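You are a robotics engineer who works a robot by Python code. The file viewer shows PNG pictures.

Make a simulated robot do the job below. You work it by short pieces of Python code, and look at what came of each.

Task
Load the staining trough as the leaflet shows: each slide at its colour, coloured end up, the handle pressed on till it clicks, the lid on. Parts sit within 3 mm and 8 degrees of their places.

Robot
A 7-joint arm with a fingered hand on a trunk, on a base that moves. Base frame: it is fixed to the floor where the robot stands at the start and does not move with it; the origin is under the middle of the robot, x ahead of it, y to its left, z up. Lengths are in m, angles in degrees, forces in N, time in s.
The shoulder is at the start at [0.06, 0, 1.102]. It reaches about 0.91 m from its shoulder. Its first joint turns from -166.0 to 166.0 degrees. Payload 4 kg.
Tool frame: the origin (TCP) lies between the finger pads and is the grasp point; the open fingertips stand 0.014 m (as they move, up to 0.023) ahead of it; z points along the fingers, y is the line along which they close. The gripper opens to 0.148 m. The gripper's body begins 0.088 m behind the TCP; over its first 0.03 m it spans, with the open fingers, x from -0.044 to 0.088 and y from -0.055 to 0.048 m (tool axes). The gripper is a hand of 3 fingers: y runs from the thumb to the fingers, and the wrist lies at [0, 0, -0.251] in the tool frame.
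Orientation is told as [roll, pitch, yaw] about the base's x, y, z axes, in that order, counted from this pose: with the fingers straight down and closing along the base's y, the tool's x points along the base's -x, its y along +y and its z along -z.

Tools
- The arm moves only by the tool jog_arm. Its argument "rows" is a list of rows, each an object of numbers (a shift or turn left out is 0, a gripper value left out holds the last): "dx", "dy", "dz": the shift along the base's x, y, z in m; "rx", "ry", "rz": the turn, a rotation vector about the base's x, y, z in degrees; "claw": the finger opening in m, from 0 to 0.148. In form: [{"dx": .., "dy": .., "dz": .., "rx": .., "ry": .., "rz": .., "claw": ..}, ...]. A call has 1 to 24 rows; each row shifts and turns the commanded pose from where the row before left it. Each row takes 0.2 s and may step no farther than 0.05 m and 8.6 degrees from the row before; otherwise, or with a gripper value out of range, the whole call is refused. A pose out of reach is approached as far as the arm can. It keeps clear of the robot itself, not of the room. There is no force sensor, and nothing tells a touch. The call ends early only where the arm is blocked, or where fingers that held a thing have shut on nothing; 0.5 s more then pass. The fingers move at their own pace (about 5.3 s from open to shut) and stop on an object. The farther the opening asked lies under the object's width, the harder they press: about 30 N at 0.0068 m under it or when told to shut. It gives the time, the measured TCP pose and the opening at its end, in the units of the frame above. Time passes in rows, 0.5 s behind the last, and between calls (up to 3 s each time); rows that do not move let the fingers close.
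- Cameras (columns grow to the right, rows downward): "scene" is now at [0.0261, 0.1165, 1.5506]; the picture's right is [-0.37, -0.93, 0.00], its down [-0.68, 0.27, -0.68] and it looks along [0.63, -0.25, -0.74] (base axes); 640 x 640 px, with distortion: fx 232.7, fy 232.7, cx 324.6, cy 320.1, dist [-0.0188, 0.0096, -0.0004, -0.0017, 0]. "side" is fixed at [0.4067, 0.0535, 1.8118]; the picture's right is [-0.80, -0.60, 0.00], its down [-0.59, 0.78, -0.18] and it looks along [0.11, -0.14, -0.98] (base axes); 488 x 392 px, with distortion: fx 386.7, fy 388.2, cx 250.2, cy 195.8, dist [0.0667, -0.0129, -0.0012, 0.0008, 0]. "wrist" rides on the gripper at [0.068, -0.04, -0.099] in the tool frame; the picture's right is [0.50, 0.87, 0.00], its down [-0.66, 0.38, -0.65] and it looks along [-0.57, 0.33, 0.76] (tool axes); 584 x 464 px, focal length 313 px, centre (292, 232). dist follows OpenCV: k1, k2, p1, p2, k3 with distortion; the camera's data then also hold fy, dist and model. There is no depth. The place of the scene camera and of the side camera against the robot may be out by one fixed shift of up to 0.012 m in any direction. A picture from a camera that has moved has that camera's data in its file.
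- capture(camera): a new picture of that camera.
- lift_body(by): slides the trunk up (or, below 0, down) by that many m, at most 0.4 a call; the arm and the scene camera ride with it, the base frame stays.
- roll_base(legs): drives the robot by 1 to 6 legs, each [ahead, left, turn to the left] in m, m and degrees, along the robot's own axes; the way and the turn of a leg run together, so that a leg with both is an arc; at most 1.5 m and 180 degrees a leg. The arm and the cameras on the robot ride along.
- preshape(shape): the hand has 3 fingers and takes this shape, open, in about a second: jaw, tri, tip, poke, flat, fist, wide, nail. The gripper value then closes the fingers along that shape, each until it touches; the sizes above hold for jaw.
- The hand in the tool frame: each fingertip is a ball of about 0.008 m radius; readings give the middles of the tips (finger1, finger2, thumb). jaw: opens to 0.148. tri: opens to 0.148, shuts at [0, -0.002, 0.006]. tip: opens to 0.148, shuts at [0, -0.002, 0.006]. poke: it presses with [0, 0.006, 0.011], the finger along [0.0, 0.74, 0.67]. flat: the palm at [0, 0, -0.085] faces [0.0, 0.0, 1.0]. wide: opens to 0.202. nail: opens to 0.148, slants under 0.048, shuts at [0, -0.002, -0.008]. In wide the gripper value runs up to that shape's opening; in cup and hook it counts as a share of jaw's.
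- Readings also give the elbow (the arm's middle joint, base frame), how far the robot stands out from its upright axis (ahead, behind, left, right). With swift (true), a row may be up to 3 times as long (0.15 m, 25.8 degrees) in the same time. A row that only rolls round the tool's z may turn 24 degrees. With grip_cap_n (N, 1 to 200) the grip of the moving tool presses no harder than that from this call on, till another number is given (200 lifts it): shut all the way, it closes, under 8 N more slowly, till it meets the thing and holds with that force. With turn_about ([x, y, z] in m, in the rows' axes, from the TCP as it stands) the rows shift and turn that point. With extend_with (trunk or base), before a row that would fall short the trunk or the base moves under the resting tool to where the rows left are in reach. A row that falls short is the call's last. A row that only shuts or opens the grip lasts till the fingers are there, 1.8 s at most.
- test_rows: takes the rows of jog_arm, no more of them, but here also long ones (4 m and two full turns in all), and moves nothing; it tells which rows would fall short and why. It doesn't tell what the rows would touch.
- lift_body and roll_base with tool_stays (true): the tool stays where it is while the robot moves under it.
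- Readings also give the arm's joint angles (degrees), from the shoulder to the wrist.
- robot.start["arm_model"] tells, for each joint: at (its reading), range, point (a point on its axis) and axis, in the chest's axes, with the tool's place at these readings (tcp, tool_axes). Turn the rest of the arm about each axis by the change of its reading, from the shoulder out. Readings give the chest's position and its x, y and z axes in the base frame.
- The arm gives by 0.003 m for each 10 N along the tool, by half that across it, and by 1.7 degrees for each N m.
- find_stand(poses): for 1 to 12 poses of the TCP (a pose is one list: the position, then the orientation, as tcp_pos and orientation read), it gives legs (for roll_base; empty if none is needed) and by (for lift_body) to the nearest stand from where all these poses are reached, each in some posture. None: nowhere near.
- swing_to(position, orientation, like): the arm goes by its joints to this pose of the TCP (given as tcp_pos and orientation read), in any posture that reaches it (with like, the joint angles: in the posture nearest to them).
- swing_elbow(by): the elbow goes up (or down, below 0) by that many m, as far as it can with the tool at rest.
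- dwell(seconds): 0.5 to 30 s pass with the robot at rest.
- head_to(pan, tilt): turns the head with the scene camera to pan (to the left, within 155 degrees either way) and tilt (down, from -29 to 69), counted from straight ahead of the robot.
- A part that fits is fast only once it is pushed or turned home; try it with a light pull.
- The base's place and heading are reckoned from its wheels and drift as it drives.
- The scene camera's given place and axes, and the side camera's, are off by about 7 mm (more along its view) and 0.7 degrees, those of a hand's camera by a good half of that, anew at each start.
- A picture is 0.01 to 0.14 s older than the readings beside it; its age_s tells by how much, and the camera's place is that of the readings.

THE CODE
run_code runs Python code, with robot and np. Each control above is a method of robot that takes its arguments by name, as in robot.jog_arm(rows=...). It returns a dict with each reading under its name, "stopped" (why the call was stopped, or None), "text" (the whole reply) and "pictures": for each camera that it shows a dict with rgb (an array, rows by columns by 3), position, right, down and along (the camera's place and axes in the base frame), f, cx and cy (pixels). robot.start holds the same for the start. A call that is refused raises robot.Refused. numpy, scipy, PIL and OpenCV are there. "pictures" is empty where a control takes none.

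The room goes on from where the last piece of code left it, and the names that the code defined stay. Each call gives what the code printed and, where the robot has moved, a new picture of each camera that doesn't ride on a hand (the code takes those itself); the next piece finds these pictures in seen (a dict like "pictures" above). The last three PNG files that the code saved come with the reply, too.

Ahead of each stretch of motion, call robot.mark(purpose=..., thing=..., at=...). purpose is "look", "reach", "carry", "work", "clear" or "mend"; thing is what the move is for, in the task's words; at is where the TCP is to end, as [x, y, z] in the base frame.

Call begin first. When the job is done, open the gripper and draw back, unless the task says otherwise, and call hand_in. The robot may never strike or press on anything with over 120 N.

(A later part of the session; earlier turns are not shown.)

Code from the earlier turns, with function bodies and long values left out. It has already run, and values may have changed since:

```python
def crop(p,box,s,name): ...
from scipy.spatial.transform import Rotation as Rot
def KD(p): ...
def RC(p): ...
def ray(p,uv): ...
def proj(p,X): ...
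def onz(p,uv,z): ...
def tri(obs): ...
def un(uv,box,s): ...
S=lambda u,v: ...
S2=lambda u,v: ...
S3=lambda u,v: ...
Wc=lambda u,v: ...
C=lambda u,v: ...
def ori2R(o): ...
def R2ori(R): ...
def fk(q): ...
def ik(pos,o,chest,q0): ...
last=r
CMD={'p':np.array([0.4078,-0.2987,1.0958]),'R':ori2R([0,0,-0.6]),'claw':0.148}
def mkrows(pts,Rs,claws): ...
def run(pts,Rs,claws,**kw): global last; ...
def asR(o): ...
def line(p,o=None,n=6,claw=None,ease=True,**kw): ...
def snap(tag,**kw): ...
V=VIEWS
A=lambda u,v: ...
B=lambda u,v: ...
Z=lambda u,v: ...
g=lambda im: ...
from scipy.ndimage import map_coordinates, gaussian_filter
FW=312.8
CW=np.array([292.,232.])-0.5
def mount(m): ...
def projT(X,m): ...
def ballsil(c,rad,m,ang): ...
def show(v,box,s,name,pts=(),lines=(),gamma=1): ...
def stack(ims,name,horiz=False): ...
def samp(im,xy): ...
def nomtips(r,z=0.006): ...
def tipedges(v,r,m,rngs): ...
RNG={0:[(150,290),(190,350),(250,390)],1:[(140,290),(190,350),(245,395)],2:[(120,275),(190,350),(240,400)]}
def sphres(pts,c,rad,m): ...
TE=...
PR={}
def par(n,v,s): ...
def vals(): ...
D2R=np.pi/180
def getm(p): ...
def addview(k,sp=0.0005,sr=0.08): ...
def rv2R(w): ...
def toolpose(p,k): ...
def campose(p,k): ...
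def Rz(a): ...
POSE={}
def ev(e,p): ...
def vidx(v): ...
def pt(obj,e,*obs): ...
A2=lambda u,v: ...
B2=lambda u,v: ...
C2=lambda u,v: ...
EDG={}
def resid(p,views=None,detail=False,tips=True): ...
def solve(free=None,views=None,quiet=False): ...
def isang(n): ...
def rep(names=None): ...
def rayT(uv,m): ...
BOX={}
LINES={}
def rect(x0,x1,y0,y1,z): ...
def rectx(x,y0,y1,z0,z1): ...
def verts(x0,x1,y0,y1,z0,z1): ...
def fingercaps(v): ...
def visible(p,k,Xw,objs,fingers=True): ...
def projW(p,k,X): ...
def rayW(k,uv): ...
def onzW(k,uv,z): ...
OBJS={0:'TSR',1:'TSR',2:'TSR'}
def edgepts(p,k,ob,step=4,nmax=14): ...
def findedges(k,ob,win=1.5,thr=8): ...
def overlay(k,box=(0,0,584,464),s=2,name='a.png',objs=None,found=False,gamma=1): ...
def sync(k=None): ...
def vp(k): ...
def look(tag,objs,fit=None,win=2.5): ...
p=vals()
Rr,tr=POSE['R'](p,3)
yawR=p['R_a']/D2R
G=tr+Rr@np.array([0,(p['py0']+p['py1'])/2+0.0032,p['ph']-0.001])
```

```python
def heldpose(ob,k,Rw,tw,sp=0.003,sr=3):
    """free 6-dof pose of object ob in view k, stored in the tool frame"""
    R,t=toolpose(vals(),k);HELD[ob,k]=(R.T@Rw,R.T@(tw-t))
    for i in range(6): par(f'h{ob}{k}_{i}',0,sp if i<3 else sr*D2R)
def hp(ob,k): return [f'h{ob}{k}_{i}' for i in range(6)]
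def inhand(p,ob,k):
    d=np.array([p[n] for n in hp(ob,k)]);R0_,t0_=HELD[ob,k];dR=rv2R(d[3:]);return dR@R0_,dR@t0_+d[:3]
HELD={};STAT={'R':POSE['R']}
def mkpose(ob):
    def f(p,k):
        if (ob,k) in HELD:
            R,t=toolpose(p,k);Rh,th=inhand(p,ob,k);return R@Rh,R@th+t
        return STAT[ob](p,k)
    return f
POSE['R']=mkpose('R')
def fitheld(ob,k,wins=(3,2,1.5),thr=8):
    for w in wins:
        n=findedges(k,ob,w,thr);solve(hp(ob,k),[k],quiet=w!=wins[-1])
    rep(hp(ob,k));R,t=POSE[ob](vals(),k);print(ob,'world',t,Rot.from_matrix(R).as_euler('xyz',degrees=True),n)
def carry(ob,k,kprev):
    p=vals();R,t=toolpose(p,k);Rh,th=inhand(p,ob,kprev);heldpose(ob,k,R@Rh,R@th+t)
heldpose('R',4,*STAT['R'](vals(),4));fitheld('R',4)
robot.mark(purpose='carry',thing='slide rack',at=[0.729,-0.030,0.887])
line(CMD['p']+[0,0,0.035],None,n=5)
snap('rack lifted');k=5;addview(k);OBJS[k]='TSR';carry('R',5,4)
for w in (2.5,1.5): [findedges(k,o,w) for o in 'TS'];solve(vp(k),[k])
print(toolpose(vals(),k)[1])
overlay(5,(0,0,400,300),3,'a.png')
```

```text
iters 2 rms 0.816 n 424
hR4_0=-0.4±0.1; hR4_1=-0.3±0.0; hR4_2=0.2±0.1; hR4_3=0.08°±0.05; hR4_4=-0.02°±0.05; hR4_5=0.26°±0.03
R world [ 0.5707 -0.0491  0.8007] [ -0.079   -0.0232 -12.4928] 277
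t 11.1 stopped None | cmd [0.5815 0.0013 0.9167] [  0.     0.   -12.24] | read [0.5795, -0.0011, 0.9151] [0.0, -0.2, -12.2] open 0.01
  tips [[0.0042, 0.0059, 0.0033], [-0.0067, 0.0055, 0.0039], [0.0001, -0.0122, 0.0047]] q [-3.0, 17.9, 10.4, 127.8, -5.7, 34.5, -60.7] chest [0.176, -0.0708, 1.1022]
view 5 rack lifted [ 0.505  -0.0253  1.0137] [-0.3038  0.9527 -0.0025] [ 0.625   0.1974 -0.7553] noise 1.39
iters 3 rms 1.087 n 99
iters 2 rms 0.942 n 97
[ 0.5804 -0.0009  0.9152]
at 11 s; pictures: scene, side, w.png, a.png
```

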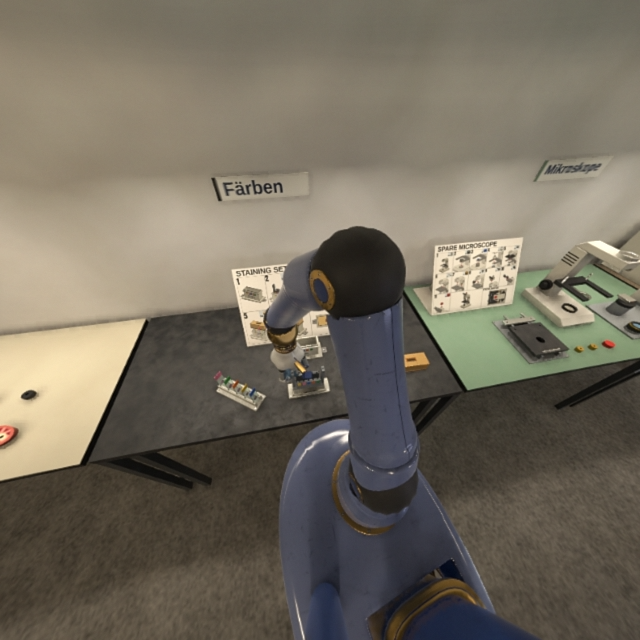

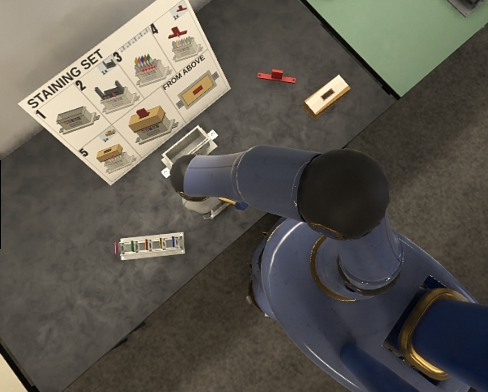

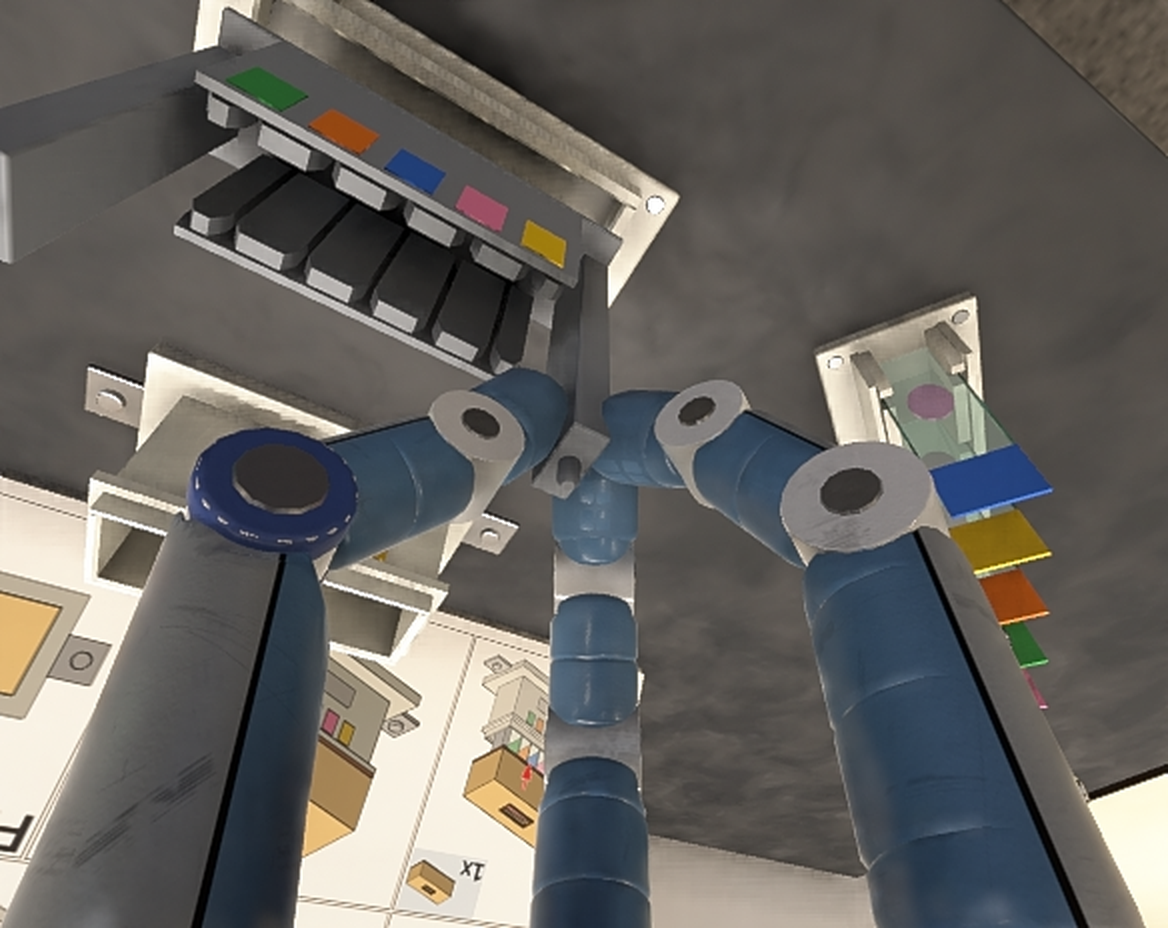

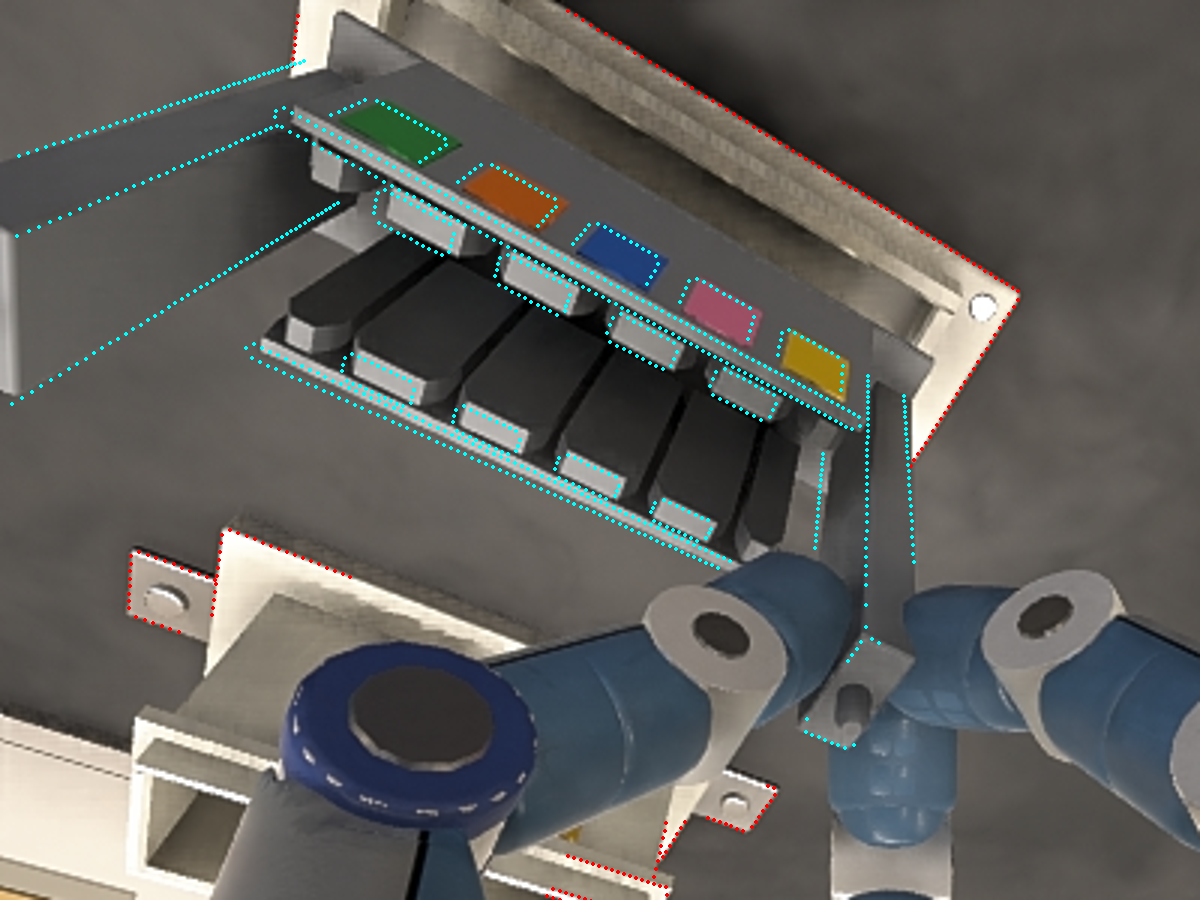

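```python
PR['hR5_3'][0]=-2*D2R
fitheld('R',5)
par('fy',0.052,0.002)
D5=lambda u,v:(V[5],un((u,v),(0,0),3))
pt('R','-wx1,-fy,0',D5(340,10));pt('R','-wx1,fy,0',D5(935,357))
LINES['R']+=[('-wx1,-fy,0','-wx1,fy,0'),('-wx1,-fy,fh','wx1,-fy,fh'),('-wx1,fy,fh','wx1,fy,fh'),('wx1,-fy,fh','wx1,-wy,fh'),('-wx1,-fy,fh','-wx1,-wy,fh')]
BOX['R'][4]='-wx1,wx1,-fy,fy,0,fh';BOX['R']+=['kx0,kx1,-.037,-.031,0,kh','kx0,kx1,.031,.037,0,kh','-kx1,-kx0,-.037,-.031,0,kh','-kx1,-kx0,.031,.037,0,kh']
solve();findedges(5,'R');solve();rep([n for n in PR if n[0] not in 'v']);fitheld('R',5,(1.5,))
overlay(5,(0,0,400,300),3,'a.png')
```

```text
iters 2 rms 0.776 n 396
hR5_0=-0.0±0.0; hR5_1=-0.4±0.0; hR5_2=0.1±0.0; hR5_3=-1.69°±0.04; hR5_4=0.01°±0.05; hR5_5=-0.06°±0.03
R world [ 0.5707 -0.0479  0.8343] [  1.6649  -0.0318 -12.4159] 299
iters 5 rms 0.825 n 2939
iters 5 rms 0.832 n 2977
m0=-0.2±0.3; m1=0.8±0.2; m2=7.8±0.6; m3=-0.33°±0.04; m4=-0.17°±0.04; m5=0.43°±0.07; tiprad=8.8±0.1; rv0=81.3±0.4; rv1=63.2±0.3; rv2=35.9±0.2; zt=798.4±0.7; T_x=717.7±0.5; T_y=-80.1±0.3; T_a=-12.20°±0.08; bx=35.1±0.1; by=70.1±0.1; bz=6.8±0.3; tx=21.0±0.1; ty=56.4±0.1; th=68.8±0.3; tw=3.6±0.0; lw=4.0±0.0; lz=61.2±0.3; lt=2.0±1.0; pitch=15.0±0.0; pw=5.0±0.0; pz0=39.0±0.3; pz1=53.5±0.3; tabx=12.0±0.1; taby=91.8±0.1; tabz=1.8±0.3; S_x=571.1±0.4; S_y=-48.3±0.3; S_a=-12.36°±0.08; sx=26.4±0.1; sy=70.2±0.1; sz=1.8±0.3; R_x=570.6±0.4; R_y=-48.7±0.3; R_a=-12.22°±0.08; R_z=4.9±0.4; px=8.8±0.0; py0=44.1±0.1; py1=51.7±0.1; ph=79.4±0.2; wx0=14.7±0.0; wx1=16.9±0.0; wy=39.0±0.1; wh=40.9±0.2; pin=6.2±0.2; rz0=23.8±0.2; rz1=40.0±5.0; rpw=5.2±0.0; kx0=9.5±0.0; kx1=13.8±0.0; kw=4.6±0.0; kh=40.9±0.2; fh=1.9±0.2; rv3=22.8±0.2; hR4_0=-0.5±0.3; hR4_1=-0.2±0.2; hR4_2=-2.0±0.6; hR4_3=0.07°±0.06; hR4_4=0.00°±0.07; hR4_5=0.26°±0.08; hR5_0=-0.1±0.3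; hR5_1=-0.4±0.2; hR5_2=-2.1±0.6; hR5_3=-1.72°±0.05; hR5_4=0.00°±0.07; hR5_5=-0.06°±0.08; fy=51.6±0.1
iters 3 rms 0.842 n 437
hR5_0=-0.2±0.0; hR5_1=-0.4±0.0; hR5_2=-2.2±0.0; hR5_3=-1.72°±0.04; hR5_4=0.06°±0.04; hR5_5=-0.04°±0.02
R world [ 0.5706 -0.048   0.8367] [  1.6917   0.025  -12.407 ] 336
at 11 s; pictures: a.png
```

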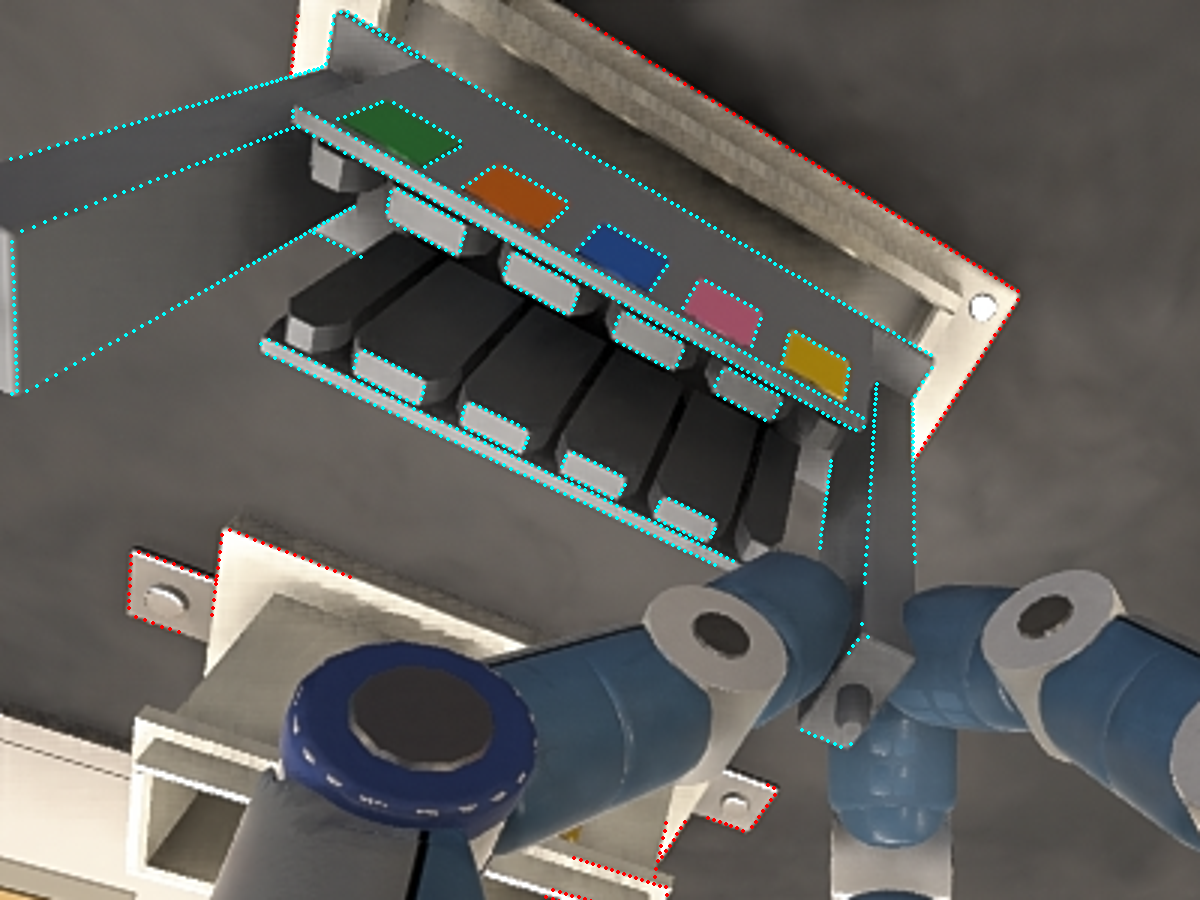

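```python
from math import comb
def curve(ctrl,o=None,n=8,claw=None,clawat=0,rot=(0,1),**kw):
    Pn=np.array([CMD['p']]+[np.array(c,float) for c in ctrl]);d=len(Pn)-1;R1=asR(o);w=Rot.from_matrix(R1@CMD['R'].T).as_rotvec()
    t=np.arange(1,n+1)/n;s=0.4*t+0.6*(3*t**2-2*t**3)
    pts=[sum(comb(d,i)*a**i*(1-a)**(d-i)*Pn[i] for i in range(d+1)) for a in s]
    Rs=[rv2R(w*np.clip((a-rot[0])/(rot[1]-rot[0]),0,1))@CMD['R'] for a in s]
    cl=[None]*n;cl[clawat]=claw
    return run(pts,Rs,cl,**kw)
def toolfor(ob,k,Rw,tw):
    Rh,th=inhand(vals(),ob,k);R=Rw@Rh.T;return tw-R@th,R
def rel(ob,k,ref='T'):
    p=vals();R,t=POSE[ob](p,k);Rt,tt=POSE[ref](p,k);print(ob,'in',ref,'mm',Rt.T@(t-tt)*1000,'deg',Rot.from_matrix(Rt.T@R).as_euler('xyz',degrees=True))
p=vals();Rt,tt=POSE['T'](p,5)
G,RG=toolfor('R',5,Rt,tt+[0,0,p['th']+0.016]);print(G,R2ori(RG))
sync()
curve([CMD['p']+[0,0,0.06],G+[-0.03,0.006,0.02],G],RG,n=10)
def looks(tag,objs,fix,held=None,win=3.5):
    snap(tag);k=len(V)-1;addview(k);OBJS[k]=objs
    if held: carry(held,k,max(j for o,j in HELD if o==held))
    for w in (win,2,1.5):
        n=[findedges(k,o,w) for o in fix];solve(vp(k),[k],quiet=w!=1.5)
    rep(vp(k));R,t=toolpose(vals(),k);print('tool',t,R2ori(R),n,'err mm',(t-CMD['p'])*1000);return k
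k=looks('rack over trough','TSR','T','R');fitheld('R',k);rel('R',k)
overlay(k,(0,0,400,300),3,'a.png')
```

```text
[ 0.7276 -0.0309  0.9605] [ -1.6983  -0.1941 -12.0697]
sync [-1.2477 -2.2834 -1.3475] [-0.0431 -0.1674 -0.0504]
t 13.4 stopped stopped in row 10: the held thing left the tool; the commanded pose is now the measured one | cmd [ 0.7276 -0.0309  0.9605] [ -1.7   -0.19 -12.07] | read [0.7254, -0.0307, 0.9595] [-1.6, 0.1, -12.4] open 0.0
  tips [[0.0057, 0.005, 0.0071], [-0.0069, 0.0045, 0.0073], [-0.0002, -0.007, 0.0073]] q [0.0, 32.0, 8.7, 93.7, -7.5, 55.4, -66.6] chest [0.1762, -0.0709, 1.1022]
time_s: 13.4
tcp_pos: [0.7254, -0.0307, 0.9595]
orientation: [-1.6, 0.1, -12.4]
opening: 0.0
shape: jaw
fingertips: [[0.0057, 0.005, 0.0071], [-0.0069, 0.0045, 0.0073], [-0.0002, -0.007, 0.0073]]
joint angles: [0.0, 32.0, 8.7, 93.7, -7.5, 55.4, -66.6]
elbow: [0.4448, -0.0684, 1.3679]
joints allow a turn about the tool's z of: [290.0, -140.0]
trunk travel left (down, up): [-0.537, 0.053]
robot x, y, heading: [0.1761, -0.0748, -0.6]
stands out: [0.601, 0.336, 0.319, 0.321]
chest position: [0.1762, -0.0709, 1.1022]
chest axes: [[0.9999, -0.0104, -0.0002], [0.0104, 0.9999, 0.0], [0.0002, 0.0, 1.0]]
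head pan, tilt: [-21.8, 47.5]
stopped in row 10: the held thing left the tool; the commanded pose is now the measured one
view 6 rack over trough [ 0.6496 -0.0519  1.0609] [-0.3039  0.9523 -0.0275] [ 0.6187  0.1753 -0.7658] noise 5.1
iters 4 rms 1.304 n 97
v6_0=1.3±0.1; v6_1=0.4±0.1; v6_2=1.0±0.2; v6_3=0.09°±0.05; v6_4=0.05°±0.05; v6_5=0.01°±0.04
tool [ 0.726  -0.0303  0.9611] [ -1.6221   0.092  -12.3449] [91] err mm [-1.5865  0.5561  0.6254]
iters 4 rms 1.418 n 183
hR6_0=-0.7±0.1; hR6_1=-0.5±0.1; hR6_2=-0.1±0.1; hR6_3=-0.59°±0.08; hR6_4=0.12°±0.11; hR6_5=-0.11°±0.07
R world [ 0.7161 -0.0792  0.8834] [  0.6695   0.4105 -12.3635] 86
R in T mm [-1.7019  0.5818 84.9635] deg [ 0.6695  0.4105 -0.1669]
at 13 s; pictures: scene, side, w.png, a.png
```

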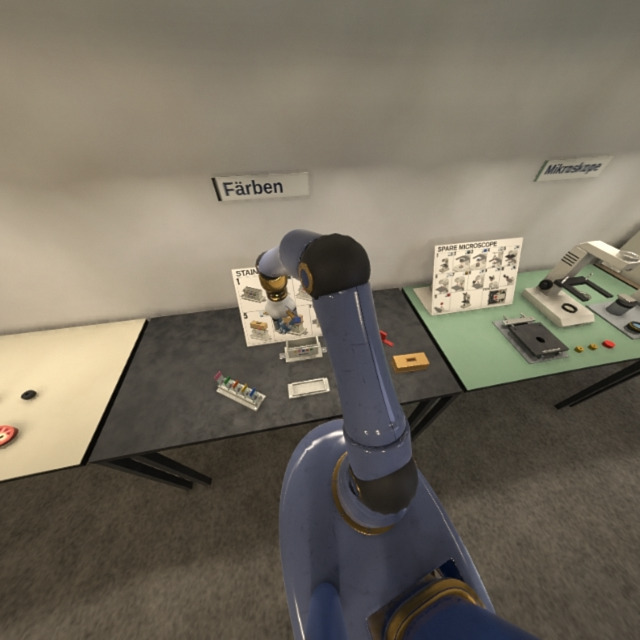

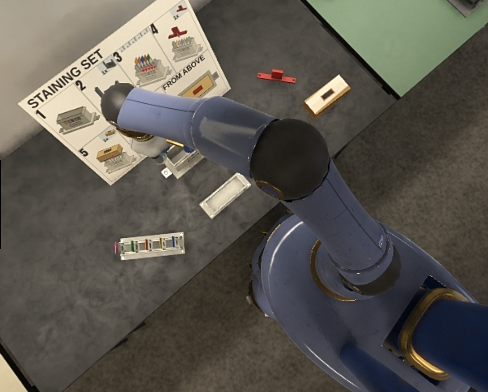

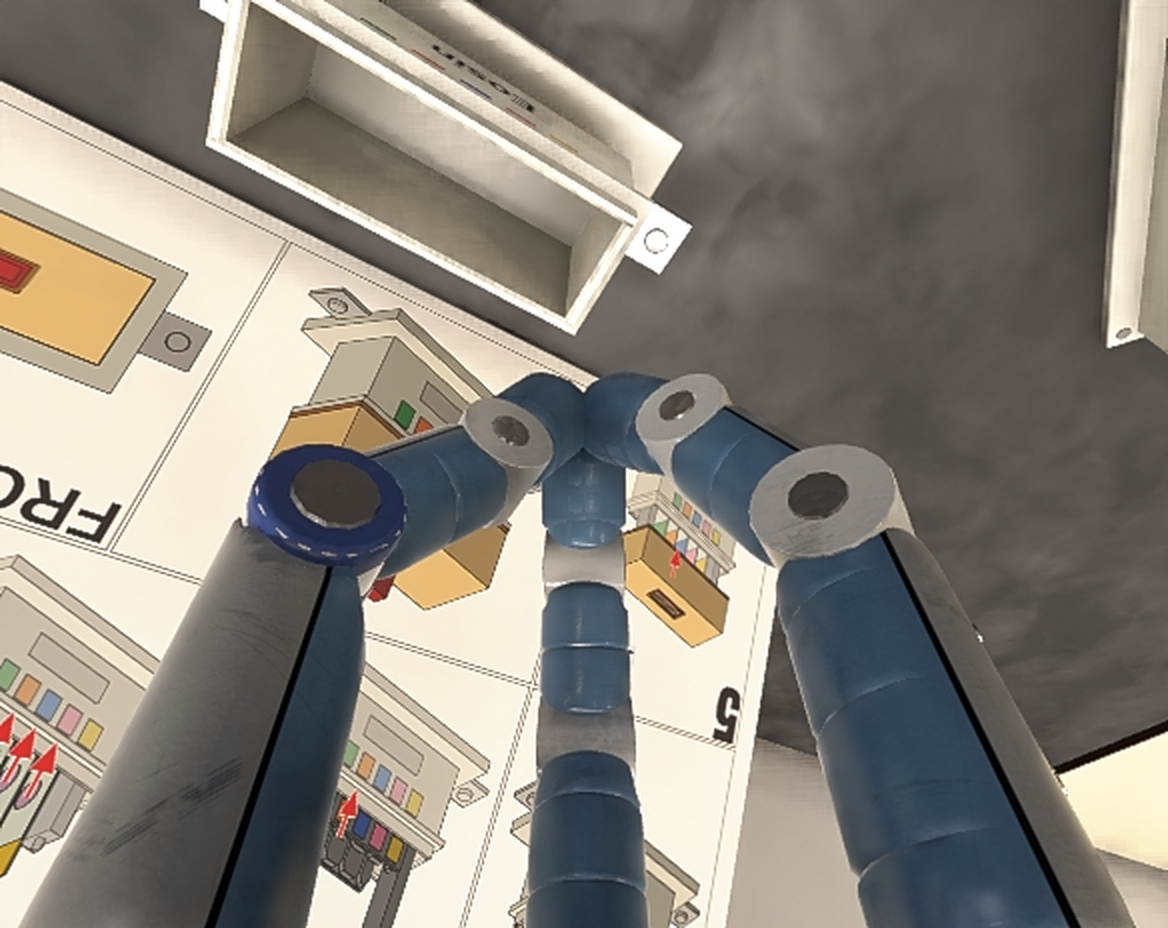

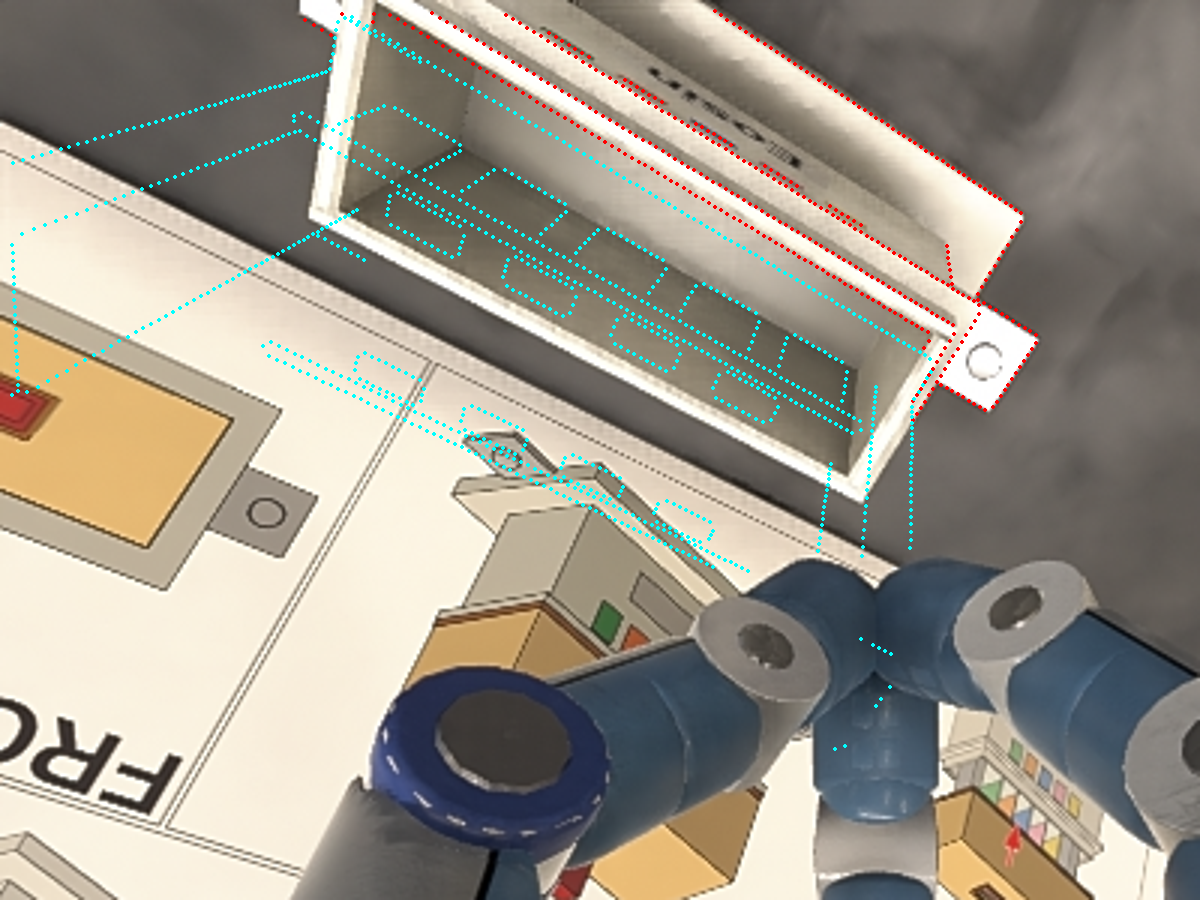

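```python
for n in hp('R',6): PR.pop(n)
HELD.pop(('R',6));EDG.pop((6,'R'));OBJS[6]='TS'
def avg(cam,n=6):
    ims=[]
    for i in range(n):
        p=robot.capture(camera=cam)['pictures'][cam];ims.append(p['rgb'].astype(float))
    p=dict(p);p['rgb']=np.mean(ims,0).round().astype(np.uint8);return p
sc=avg('scene');sd=avg('side')
show(sc,(80,240,520,520),3,'a.png',gamma=0.75)
show(sd,(0,0,488,392),3,'b.png',gamma=0.75)
show(sc,(0,300,640,640),2,'c.png',gamma=0.6)
```

```text
at 13 s; pictures: a.png, b.png, c.png
```

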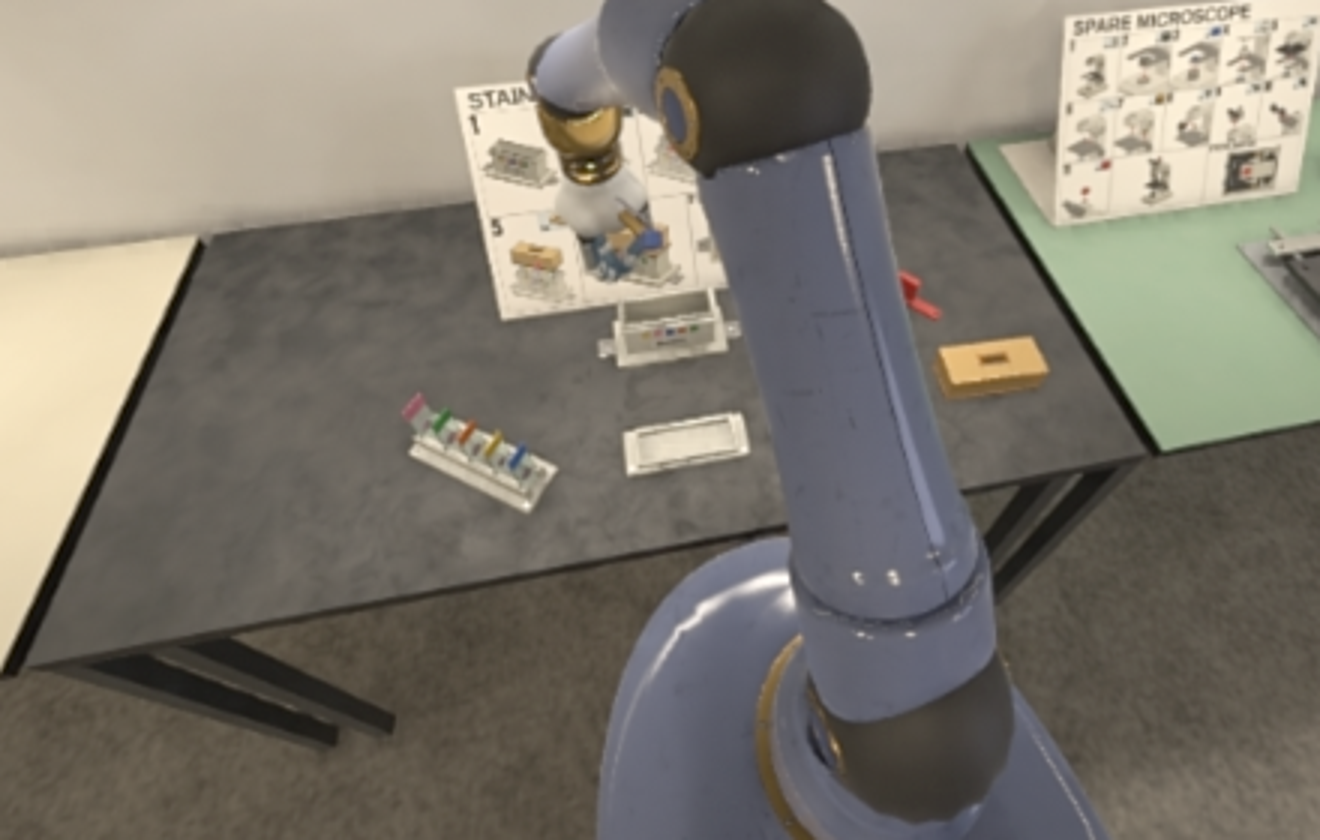

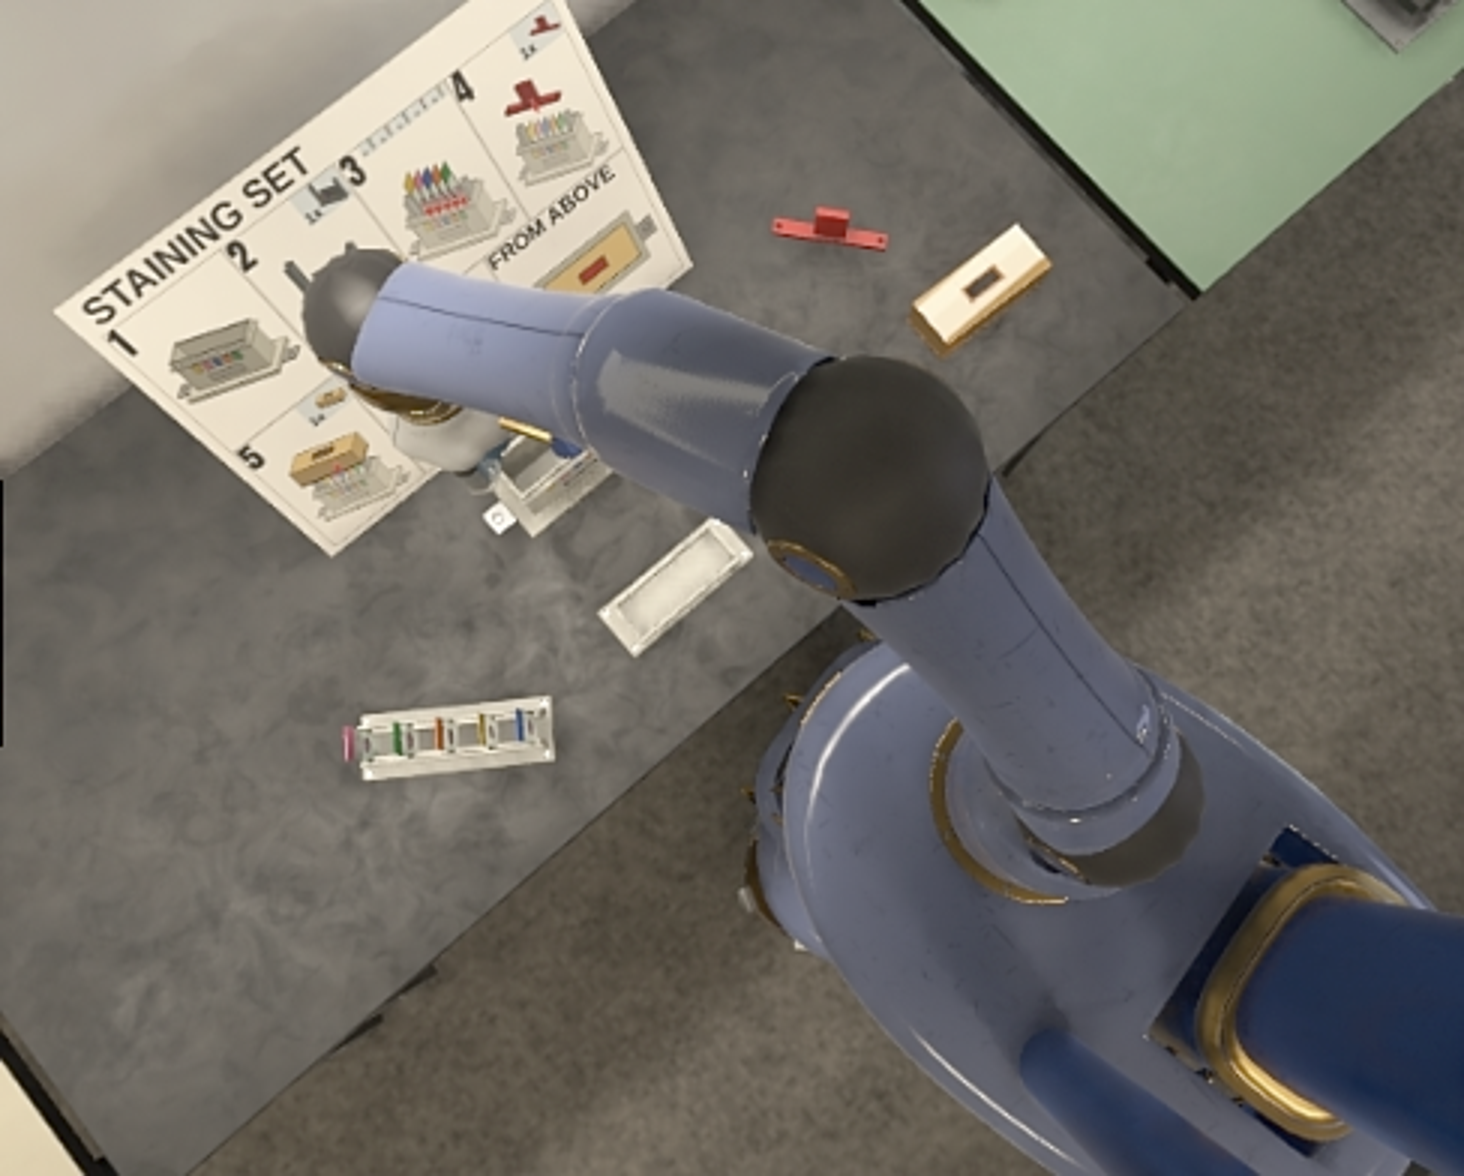

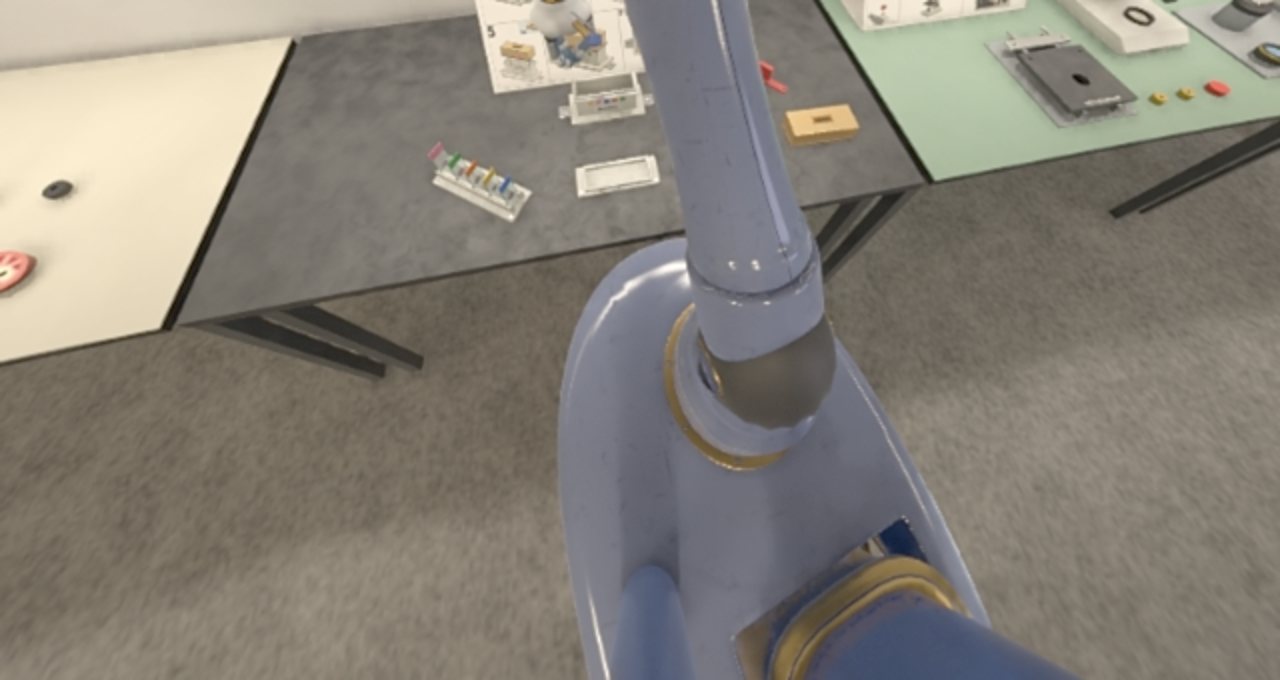

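```python
findedges(6,'T');solve(vp(6),[6]);sync()
robot.mark(purpose='mend',thing='slide rack',at=[0.67,-0.19,1.0])
curve([CMD['p']+[-0.01,-0.03,0.04],[0.67,-0.19,1.0]],[0,0,-12],n=10,claw=0.075)
k=looks('search rack','TS','TS')
```

```text
iters 4 rms 1.255 n 192
sync [-1.5473  0.4348  0.0292] [ 0.209   0.2663 -0.197 ]
t 15.9 stopped None | cmd [ 0.67 -0.19  1.  ] [  0.   0. -12.] | read [0.6694, -0.191, 1.0006] [-0.2, -0.1, -12.2] open 0.0747
  tips [[0.0389, 0.0237, 0.0059], [-0.0395, 0.0229, 0.0061], [0.0001, -0.0442, 0.0059]] q [19.8, 22.0, 6.6, 101.8, -3.2, 56.2, -90.3] chest [0.1761, -0.0711, 1.1022]
view 7 search rack [ 0.5937 -0.2138  1.0995] [-0.3062  0.952  -0.0033] [ 0.6227  0.1976 -0.7572] noise 4.53
iters 2 rms 1.031 n 168
v7_0=1.3±0.2; v7_1=1.2±0.1; v7_2=-0.0±0.1; v7_3=0.02°±0.04; v7_4=-0.06°±0.05; v7_5=0.04°±0.04
tool [ 0.6704 -0.1893  1.0005] [ -0.1662  -0.1213 -12.1517] [139, 23] err mm [0.3696 0.6964 0.4832]
at 16 s; pictures: scene, side, w.png
```

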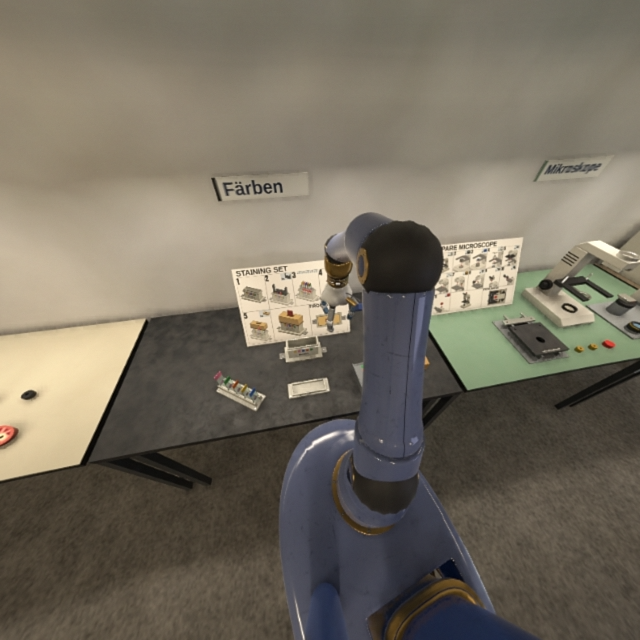

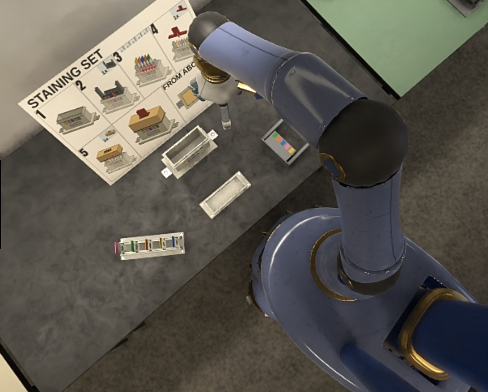

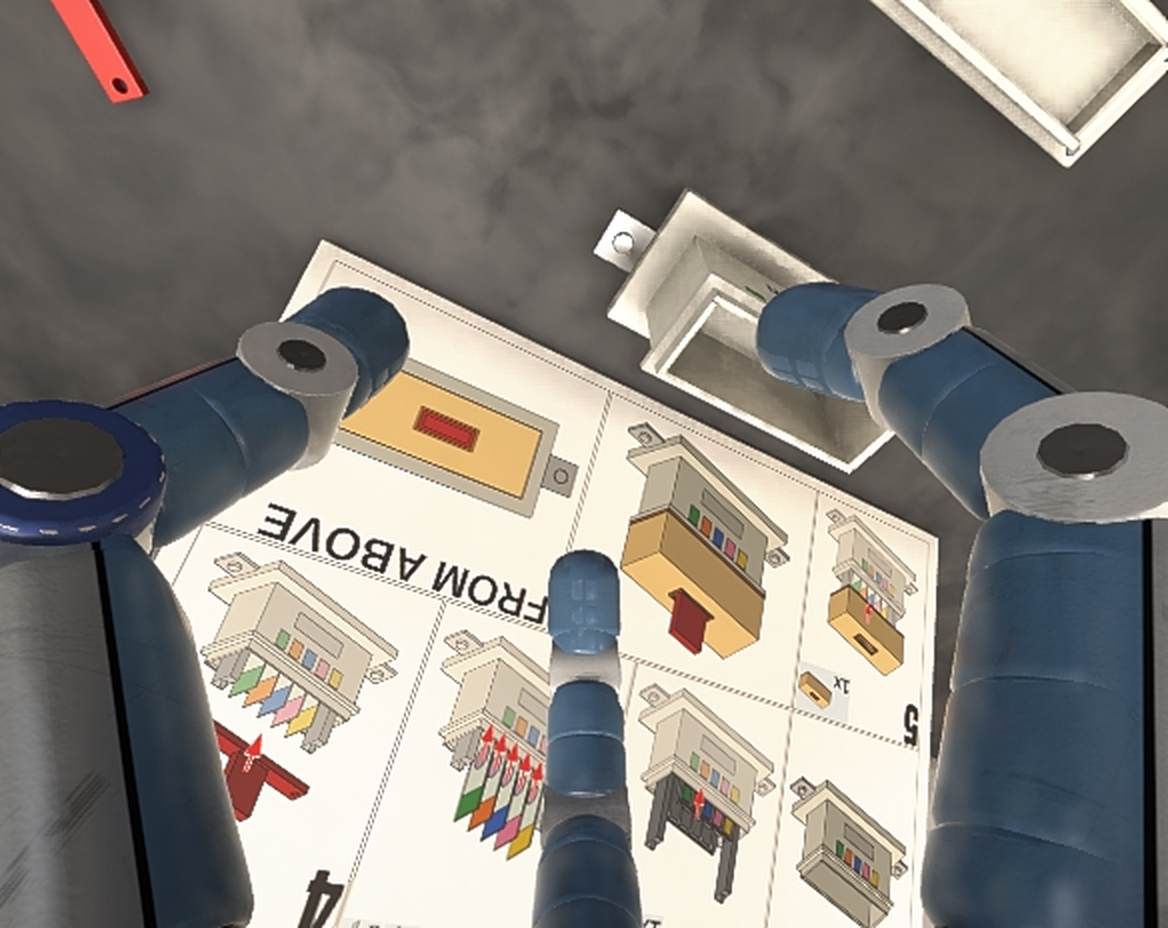

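```python
sc=avg('scene');sd=avg('side')
show(sd,(240,100,330,180),12,'a.png',gamma=0.75)
show(sc,(320,340,400,410),10,'b.png',gamma=0.75)
# correct the side camera from the fitted fixed parts
p=vals()
def Wp(ob,e,k=3):
    p=vals();R,t=POSE[ob](p,k);return R@ev(e,p)+t
for nm,ob,e,uv in [('tFL','T','-bx,by,bz',(545,483)),('tFR','T','-bx,-by,bz',(825,255)),('tBL','T','bx,by,bz',(428,348)),('rFL','S','-sx,sy,sz',(781,765)),('rFR','S','-sx,-sy,sz',(1060,522)),('rBR','S','sx,-sy,sz',(975,425)),('rBL','S','sx,sy,sz',(694,660))]:
    X=Wp(ob,e);print(nm,X,X-onz(sd,S(*uv)[1],X[2]))
```

```text
tFL [ 0.6982 -0.0042  0.8052] [-0.0011  0.0078  0.    ]
tFR [ 0.6686 -0.1412  0.8052] [-0.0011  0.0058  0.    ]
tBL [ 0.7668 -0.019   0.8052] [-0.0011  0.007   0.    ]
rFL [0.5603 0.0259 0.8002] [-0.0019  0.0075 -0.    ]
rFR [ 0.5303 -0.1112  0.8002] [-0.0044  0.0077 -0.    ]
rBR [ 0.5818 -0.1225  0.8002] [-0.0018  0.007  -0.    ]
rBL [0.6118 0.0146 0.8002] [-0.0012  0.0077 -0.    ]
at 16 s; pictures: a.png, b.png
```

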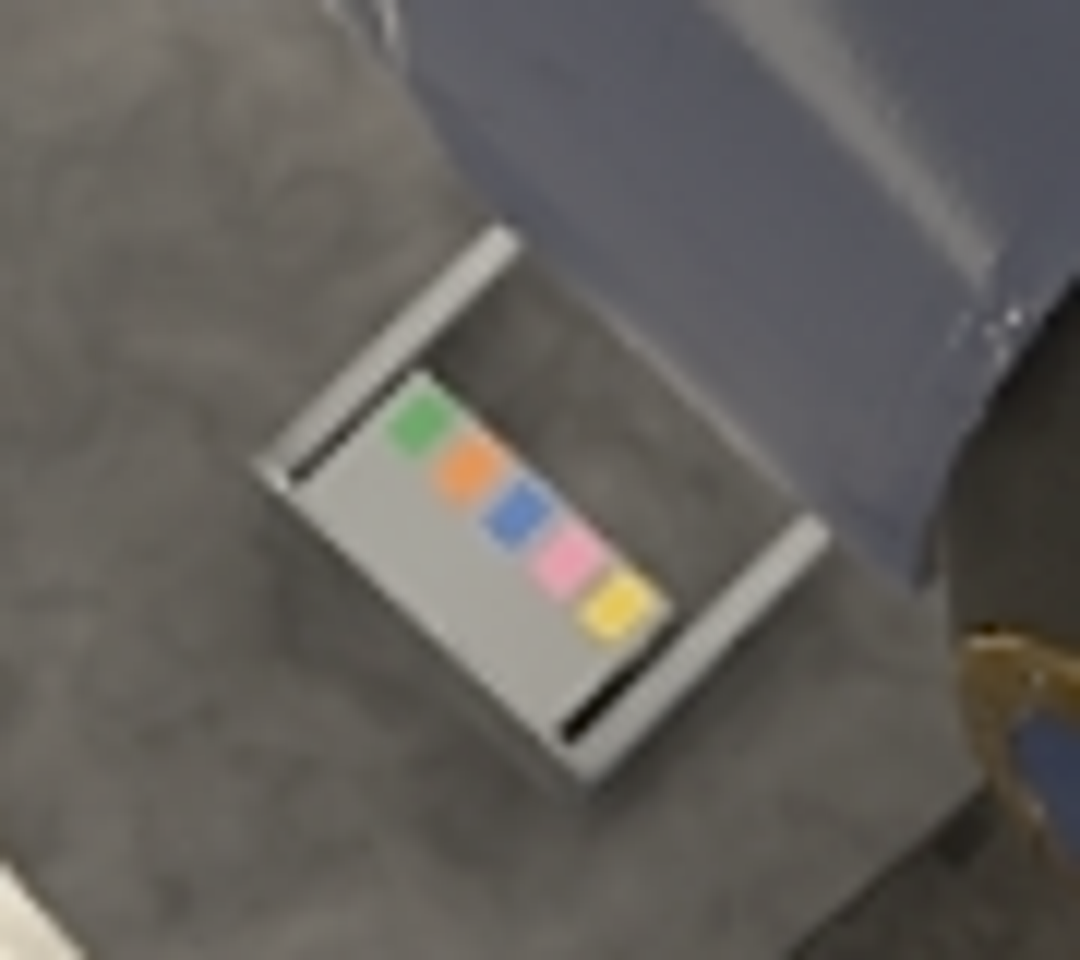

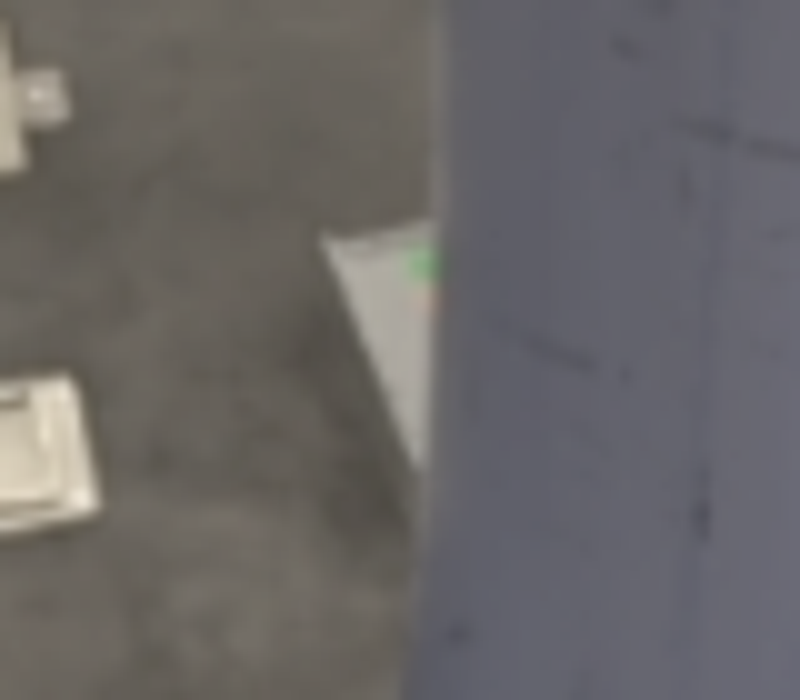

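```python
off=np.array([-0.002,0.007,0])
sdp=lambda u,v,z:onz(sd,un((u,v),(240,100),12),z)+off
gT=sdp(512,232,0.824);yT=sdp(822,522,0.824);gB=sdp(252,462,0.832);yB=sdp(588,782,0.832)
print(gT,yT,gB,yB,np.linalg.norm(gT-yT),np.linalg.norm(gB-yB))
yr=(yT-gT)+(yB-gB);yr/=np.linalg.norm(yr);xr=np.array([0,0,1.]);zr=np.cross(xr,yr);print(yr,zr)
RL=np.c_[xr,yr,zr];tL=0.5*((gB+yB)/2+(gT+yT)/2-zr*0.0795);tL[2]=p['zt']+0.017;print(tL)
# lid, handle, leaflet from the wrist pictures
for nm,uv,z in [('lid',(145,131),.831),('lid',(356,287),.831),('lid',(402,225),.831),('lid',(185,48),.831)]: print(nm,onzW(0,np.array(uv)/2-.5,z))
def triW(obs):
    A_=np.zeros((3,3));b=np.zeros(3)
    for k,uv in obs:
        o,d=rayW(k,uv);M=np.eye(3)-np.outer(d,d);A_+=M;b+=M@o
    X=np.linalg.solve(A_,b);return X,[(projW(vals(),k,X)[0]-uv).round(1).tolist() for k,uv in obs]
h=lambda u,v:np.array([u,v])/2-.5
Rt,tt=POSE['T'](p,0)
for o in [[(7,h(322,240)),(0,h(394,493))],[(7,h(938,538)),(1,h(743,668)),(0,h(722,667))],[(7,h(441,602)),(0,h(434,706))],[(7,h(561,476)),(6,h(177,341)),(1,h(379,642))]]:
    X,e=triW(o);print('leaflet',X,Rt.T@(X-tt),e)
# pinch by thumb and finger2; finger1 is free
UF=np.array([.866025,.5,0]);ZT=np.array([0,0,1.])
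def pinchpose(Rr,tr,theta,zr=0.0675,r=0.069,tipz=0.005):
    th=np.radians(theta);b=Rr@np.array([np.cos(th),0,np.sin(th)]);u=Rr@np.array([np.sin(th),0,-np.cos(th)])
    R=np.c_[u,np.cross(-b,u),-b]@np.c_[UF,np.cross(ZT,UF),ZT].T
    return tr+Rr@[0,0,zr]-R@(-UF*r/2+ZT*tipz),R
chest=np.array([0.176,-0.071,1.102]);q=np.array(last['joint angles'])
G,RG=pinchpose(RL,tL,60);print(G,R2ori(RG));
for dz in (0.06,0): q,e=ik(G+[0,0,dz],R2ori(RG),chest,q);print(q,e)
RU=np.c_[-zr,yr,[0,0,1]];tU=np.array([0.545,-0.275,p['zt']])
for th in (60,110):
    G2,R2=pinchpose(RU,tU,th);q,e=ik(G2,R2ori(R2),chest,q);print(G2,R2ori(R2),q,e)
for dz in (0.09,0.007):
    G2,R2=pinchpose(Rt,tt+[0,0,dz],110);q,e=ik(G2,R2ori(R2),chest,q);print(G2,R2ori(R2),q,e,'free tip',Rt.T@(G2+R2@nomtips(.078)[0]-tt))
def test(pts,Rs): print(robot.test_rows(rows=mkrows(pts,Rs,[None]*len(pts)))['text'])
G2,R2=pinchpose(RU,tU,60);G3,R3=pinchpose(RU,tU,110);G4,R4=pinchpose(Rt,tt+[0,0,0.09],110)
test([G+[0,0,0.06],G,G2,G3,G4],[RG,RG,R2,R3,R4])
```

```text
[ 0.5701 -0.3004  0.824 ] [ 0.4757 -0.2875  0.824 ] [ 0.5831 -0.2205  0.832 ] [ 0.4815 -0.2067  0.832 ] 0.09530615829275639 0.10254451794541086
[-0.9909  0.1347 -0.    ] [-0.1347 -0.9909  0.    ]
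[ 0.533  -0.2144  0.8154]
lid [ 0.5217 -0.492   0.831 ]
lid [ 0.554  -0.3736  0.831 ]
lid [ 0.5044 -0.3611  0.831 ]
lid [ 0.4731 -0.4782  0.831 ]
leaflet [ 0.7427 -0.2966  0.7996] [ 0.0702 -0.2063  0.0012] [[-0.6, 0.3], [0.3, -0.1]]
leaflet [0.8309 0.1182 0.7995] [0.0688 0.2178 0.0011] [[0.1, -0.1], [0.3, 0.3], [-0.2, -0.2]]
leaflet [ 0.8257 -0.2055  0.9297] [ 0.1321 -0.0997  0.1313] [[-1.3, 1.3], [0.7, -0.7]]
leaflet [ 0.8014 -0.16    0.8584] [ 0.0987 -0.0604  0.06  ] [[-0.0, -0.0], [-0.3, 0.2], [0.2, -0.1]]
[ 0.5256 -0.2685  0.8478] [ 40.8934  48.5904 -48.6338]
[ 59.  51.   2.  97.  33.  85. -99.] 0.0
[  58.   59.    1.   94.   34.   82. -102.] 0.0
[ 0.5494 -0.2429  0.853 ] [-16.1021 -25.6589 -64.0503] [-34.  44. -49. 132.   5.  17. -32.] 0.0
[ 0.5491 -0.2446  0.8824] [ 10.3141  17.2294 -66.1737] [ 32.  30. -11. 119.  31.  47. -88.] 0.0
[ 0.7477 -0.0866  0.9724] [  10.3141   17.2294 -160.6298] [-18.  24. -21. 109.  10.  29.  64.] 0.0 free tip [0.1061 0.     0.195 ]
[ 0.7477 -0.0866  0.8894] [  10.3141   17.2294 -160.6298] [ -9.  33. -10. 112.   4.  16.  70.] 0.0 free tip [0.1061 0.     0.112 ]
every row is in reach
fingertips at the last pose, as now bent (base frame): [[0.79, -0.097, 0.982], [0.719, -0.122, 0.959], [0.736, -0.045, 0.96]]
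at 16 s; pictures: scene, side
```

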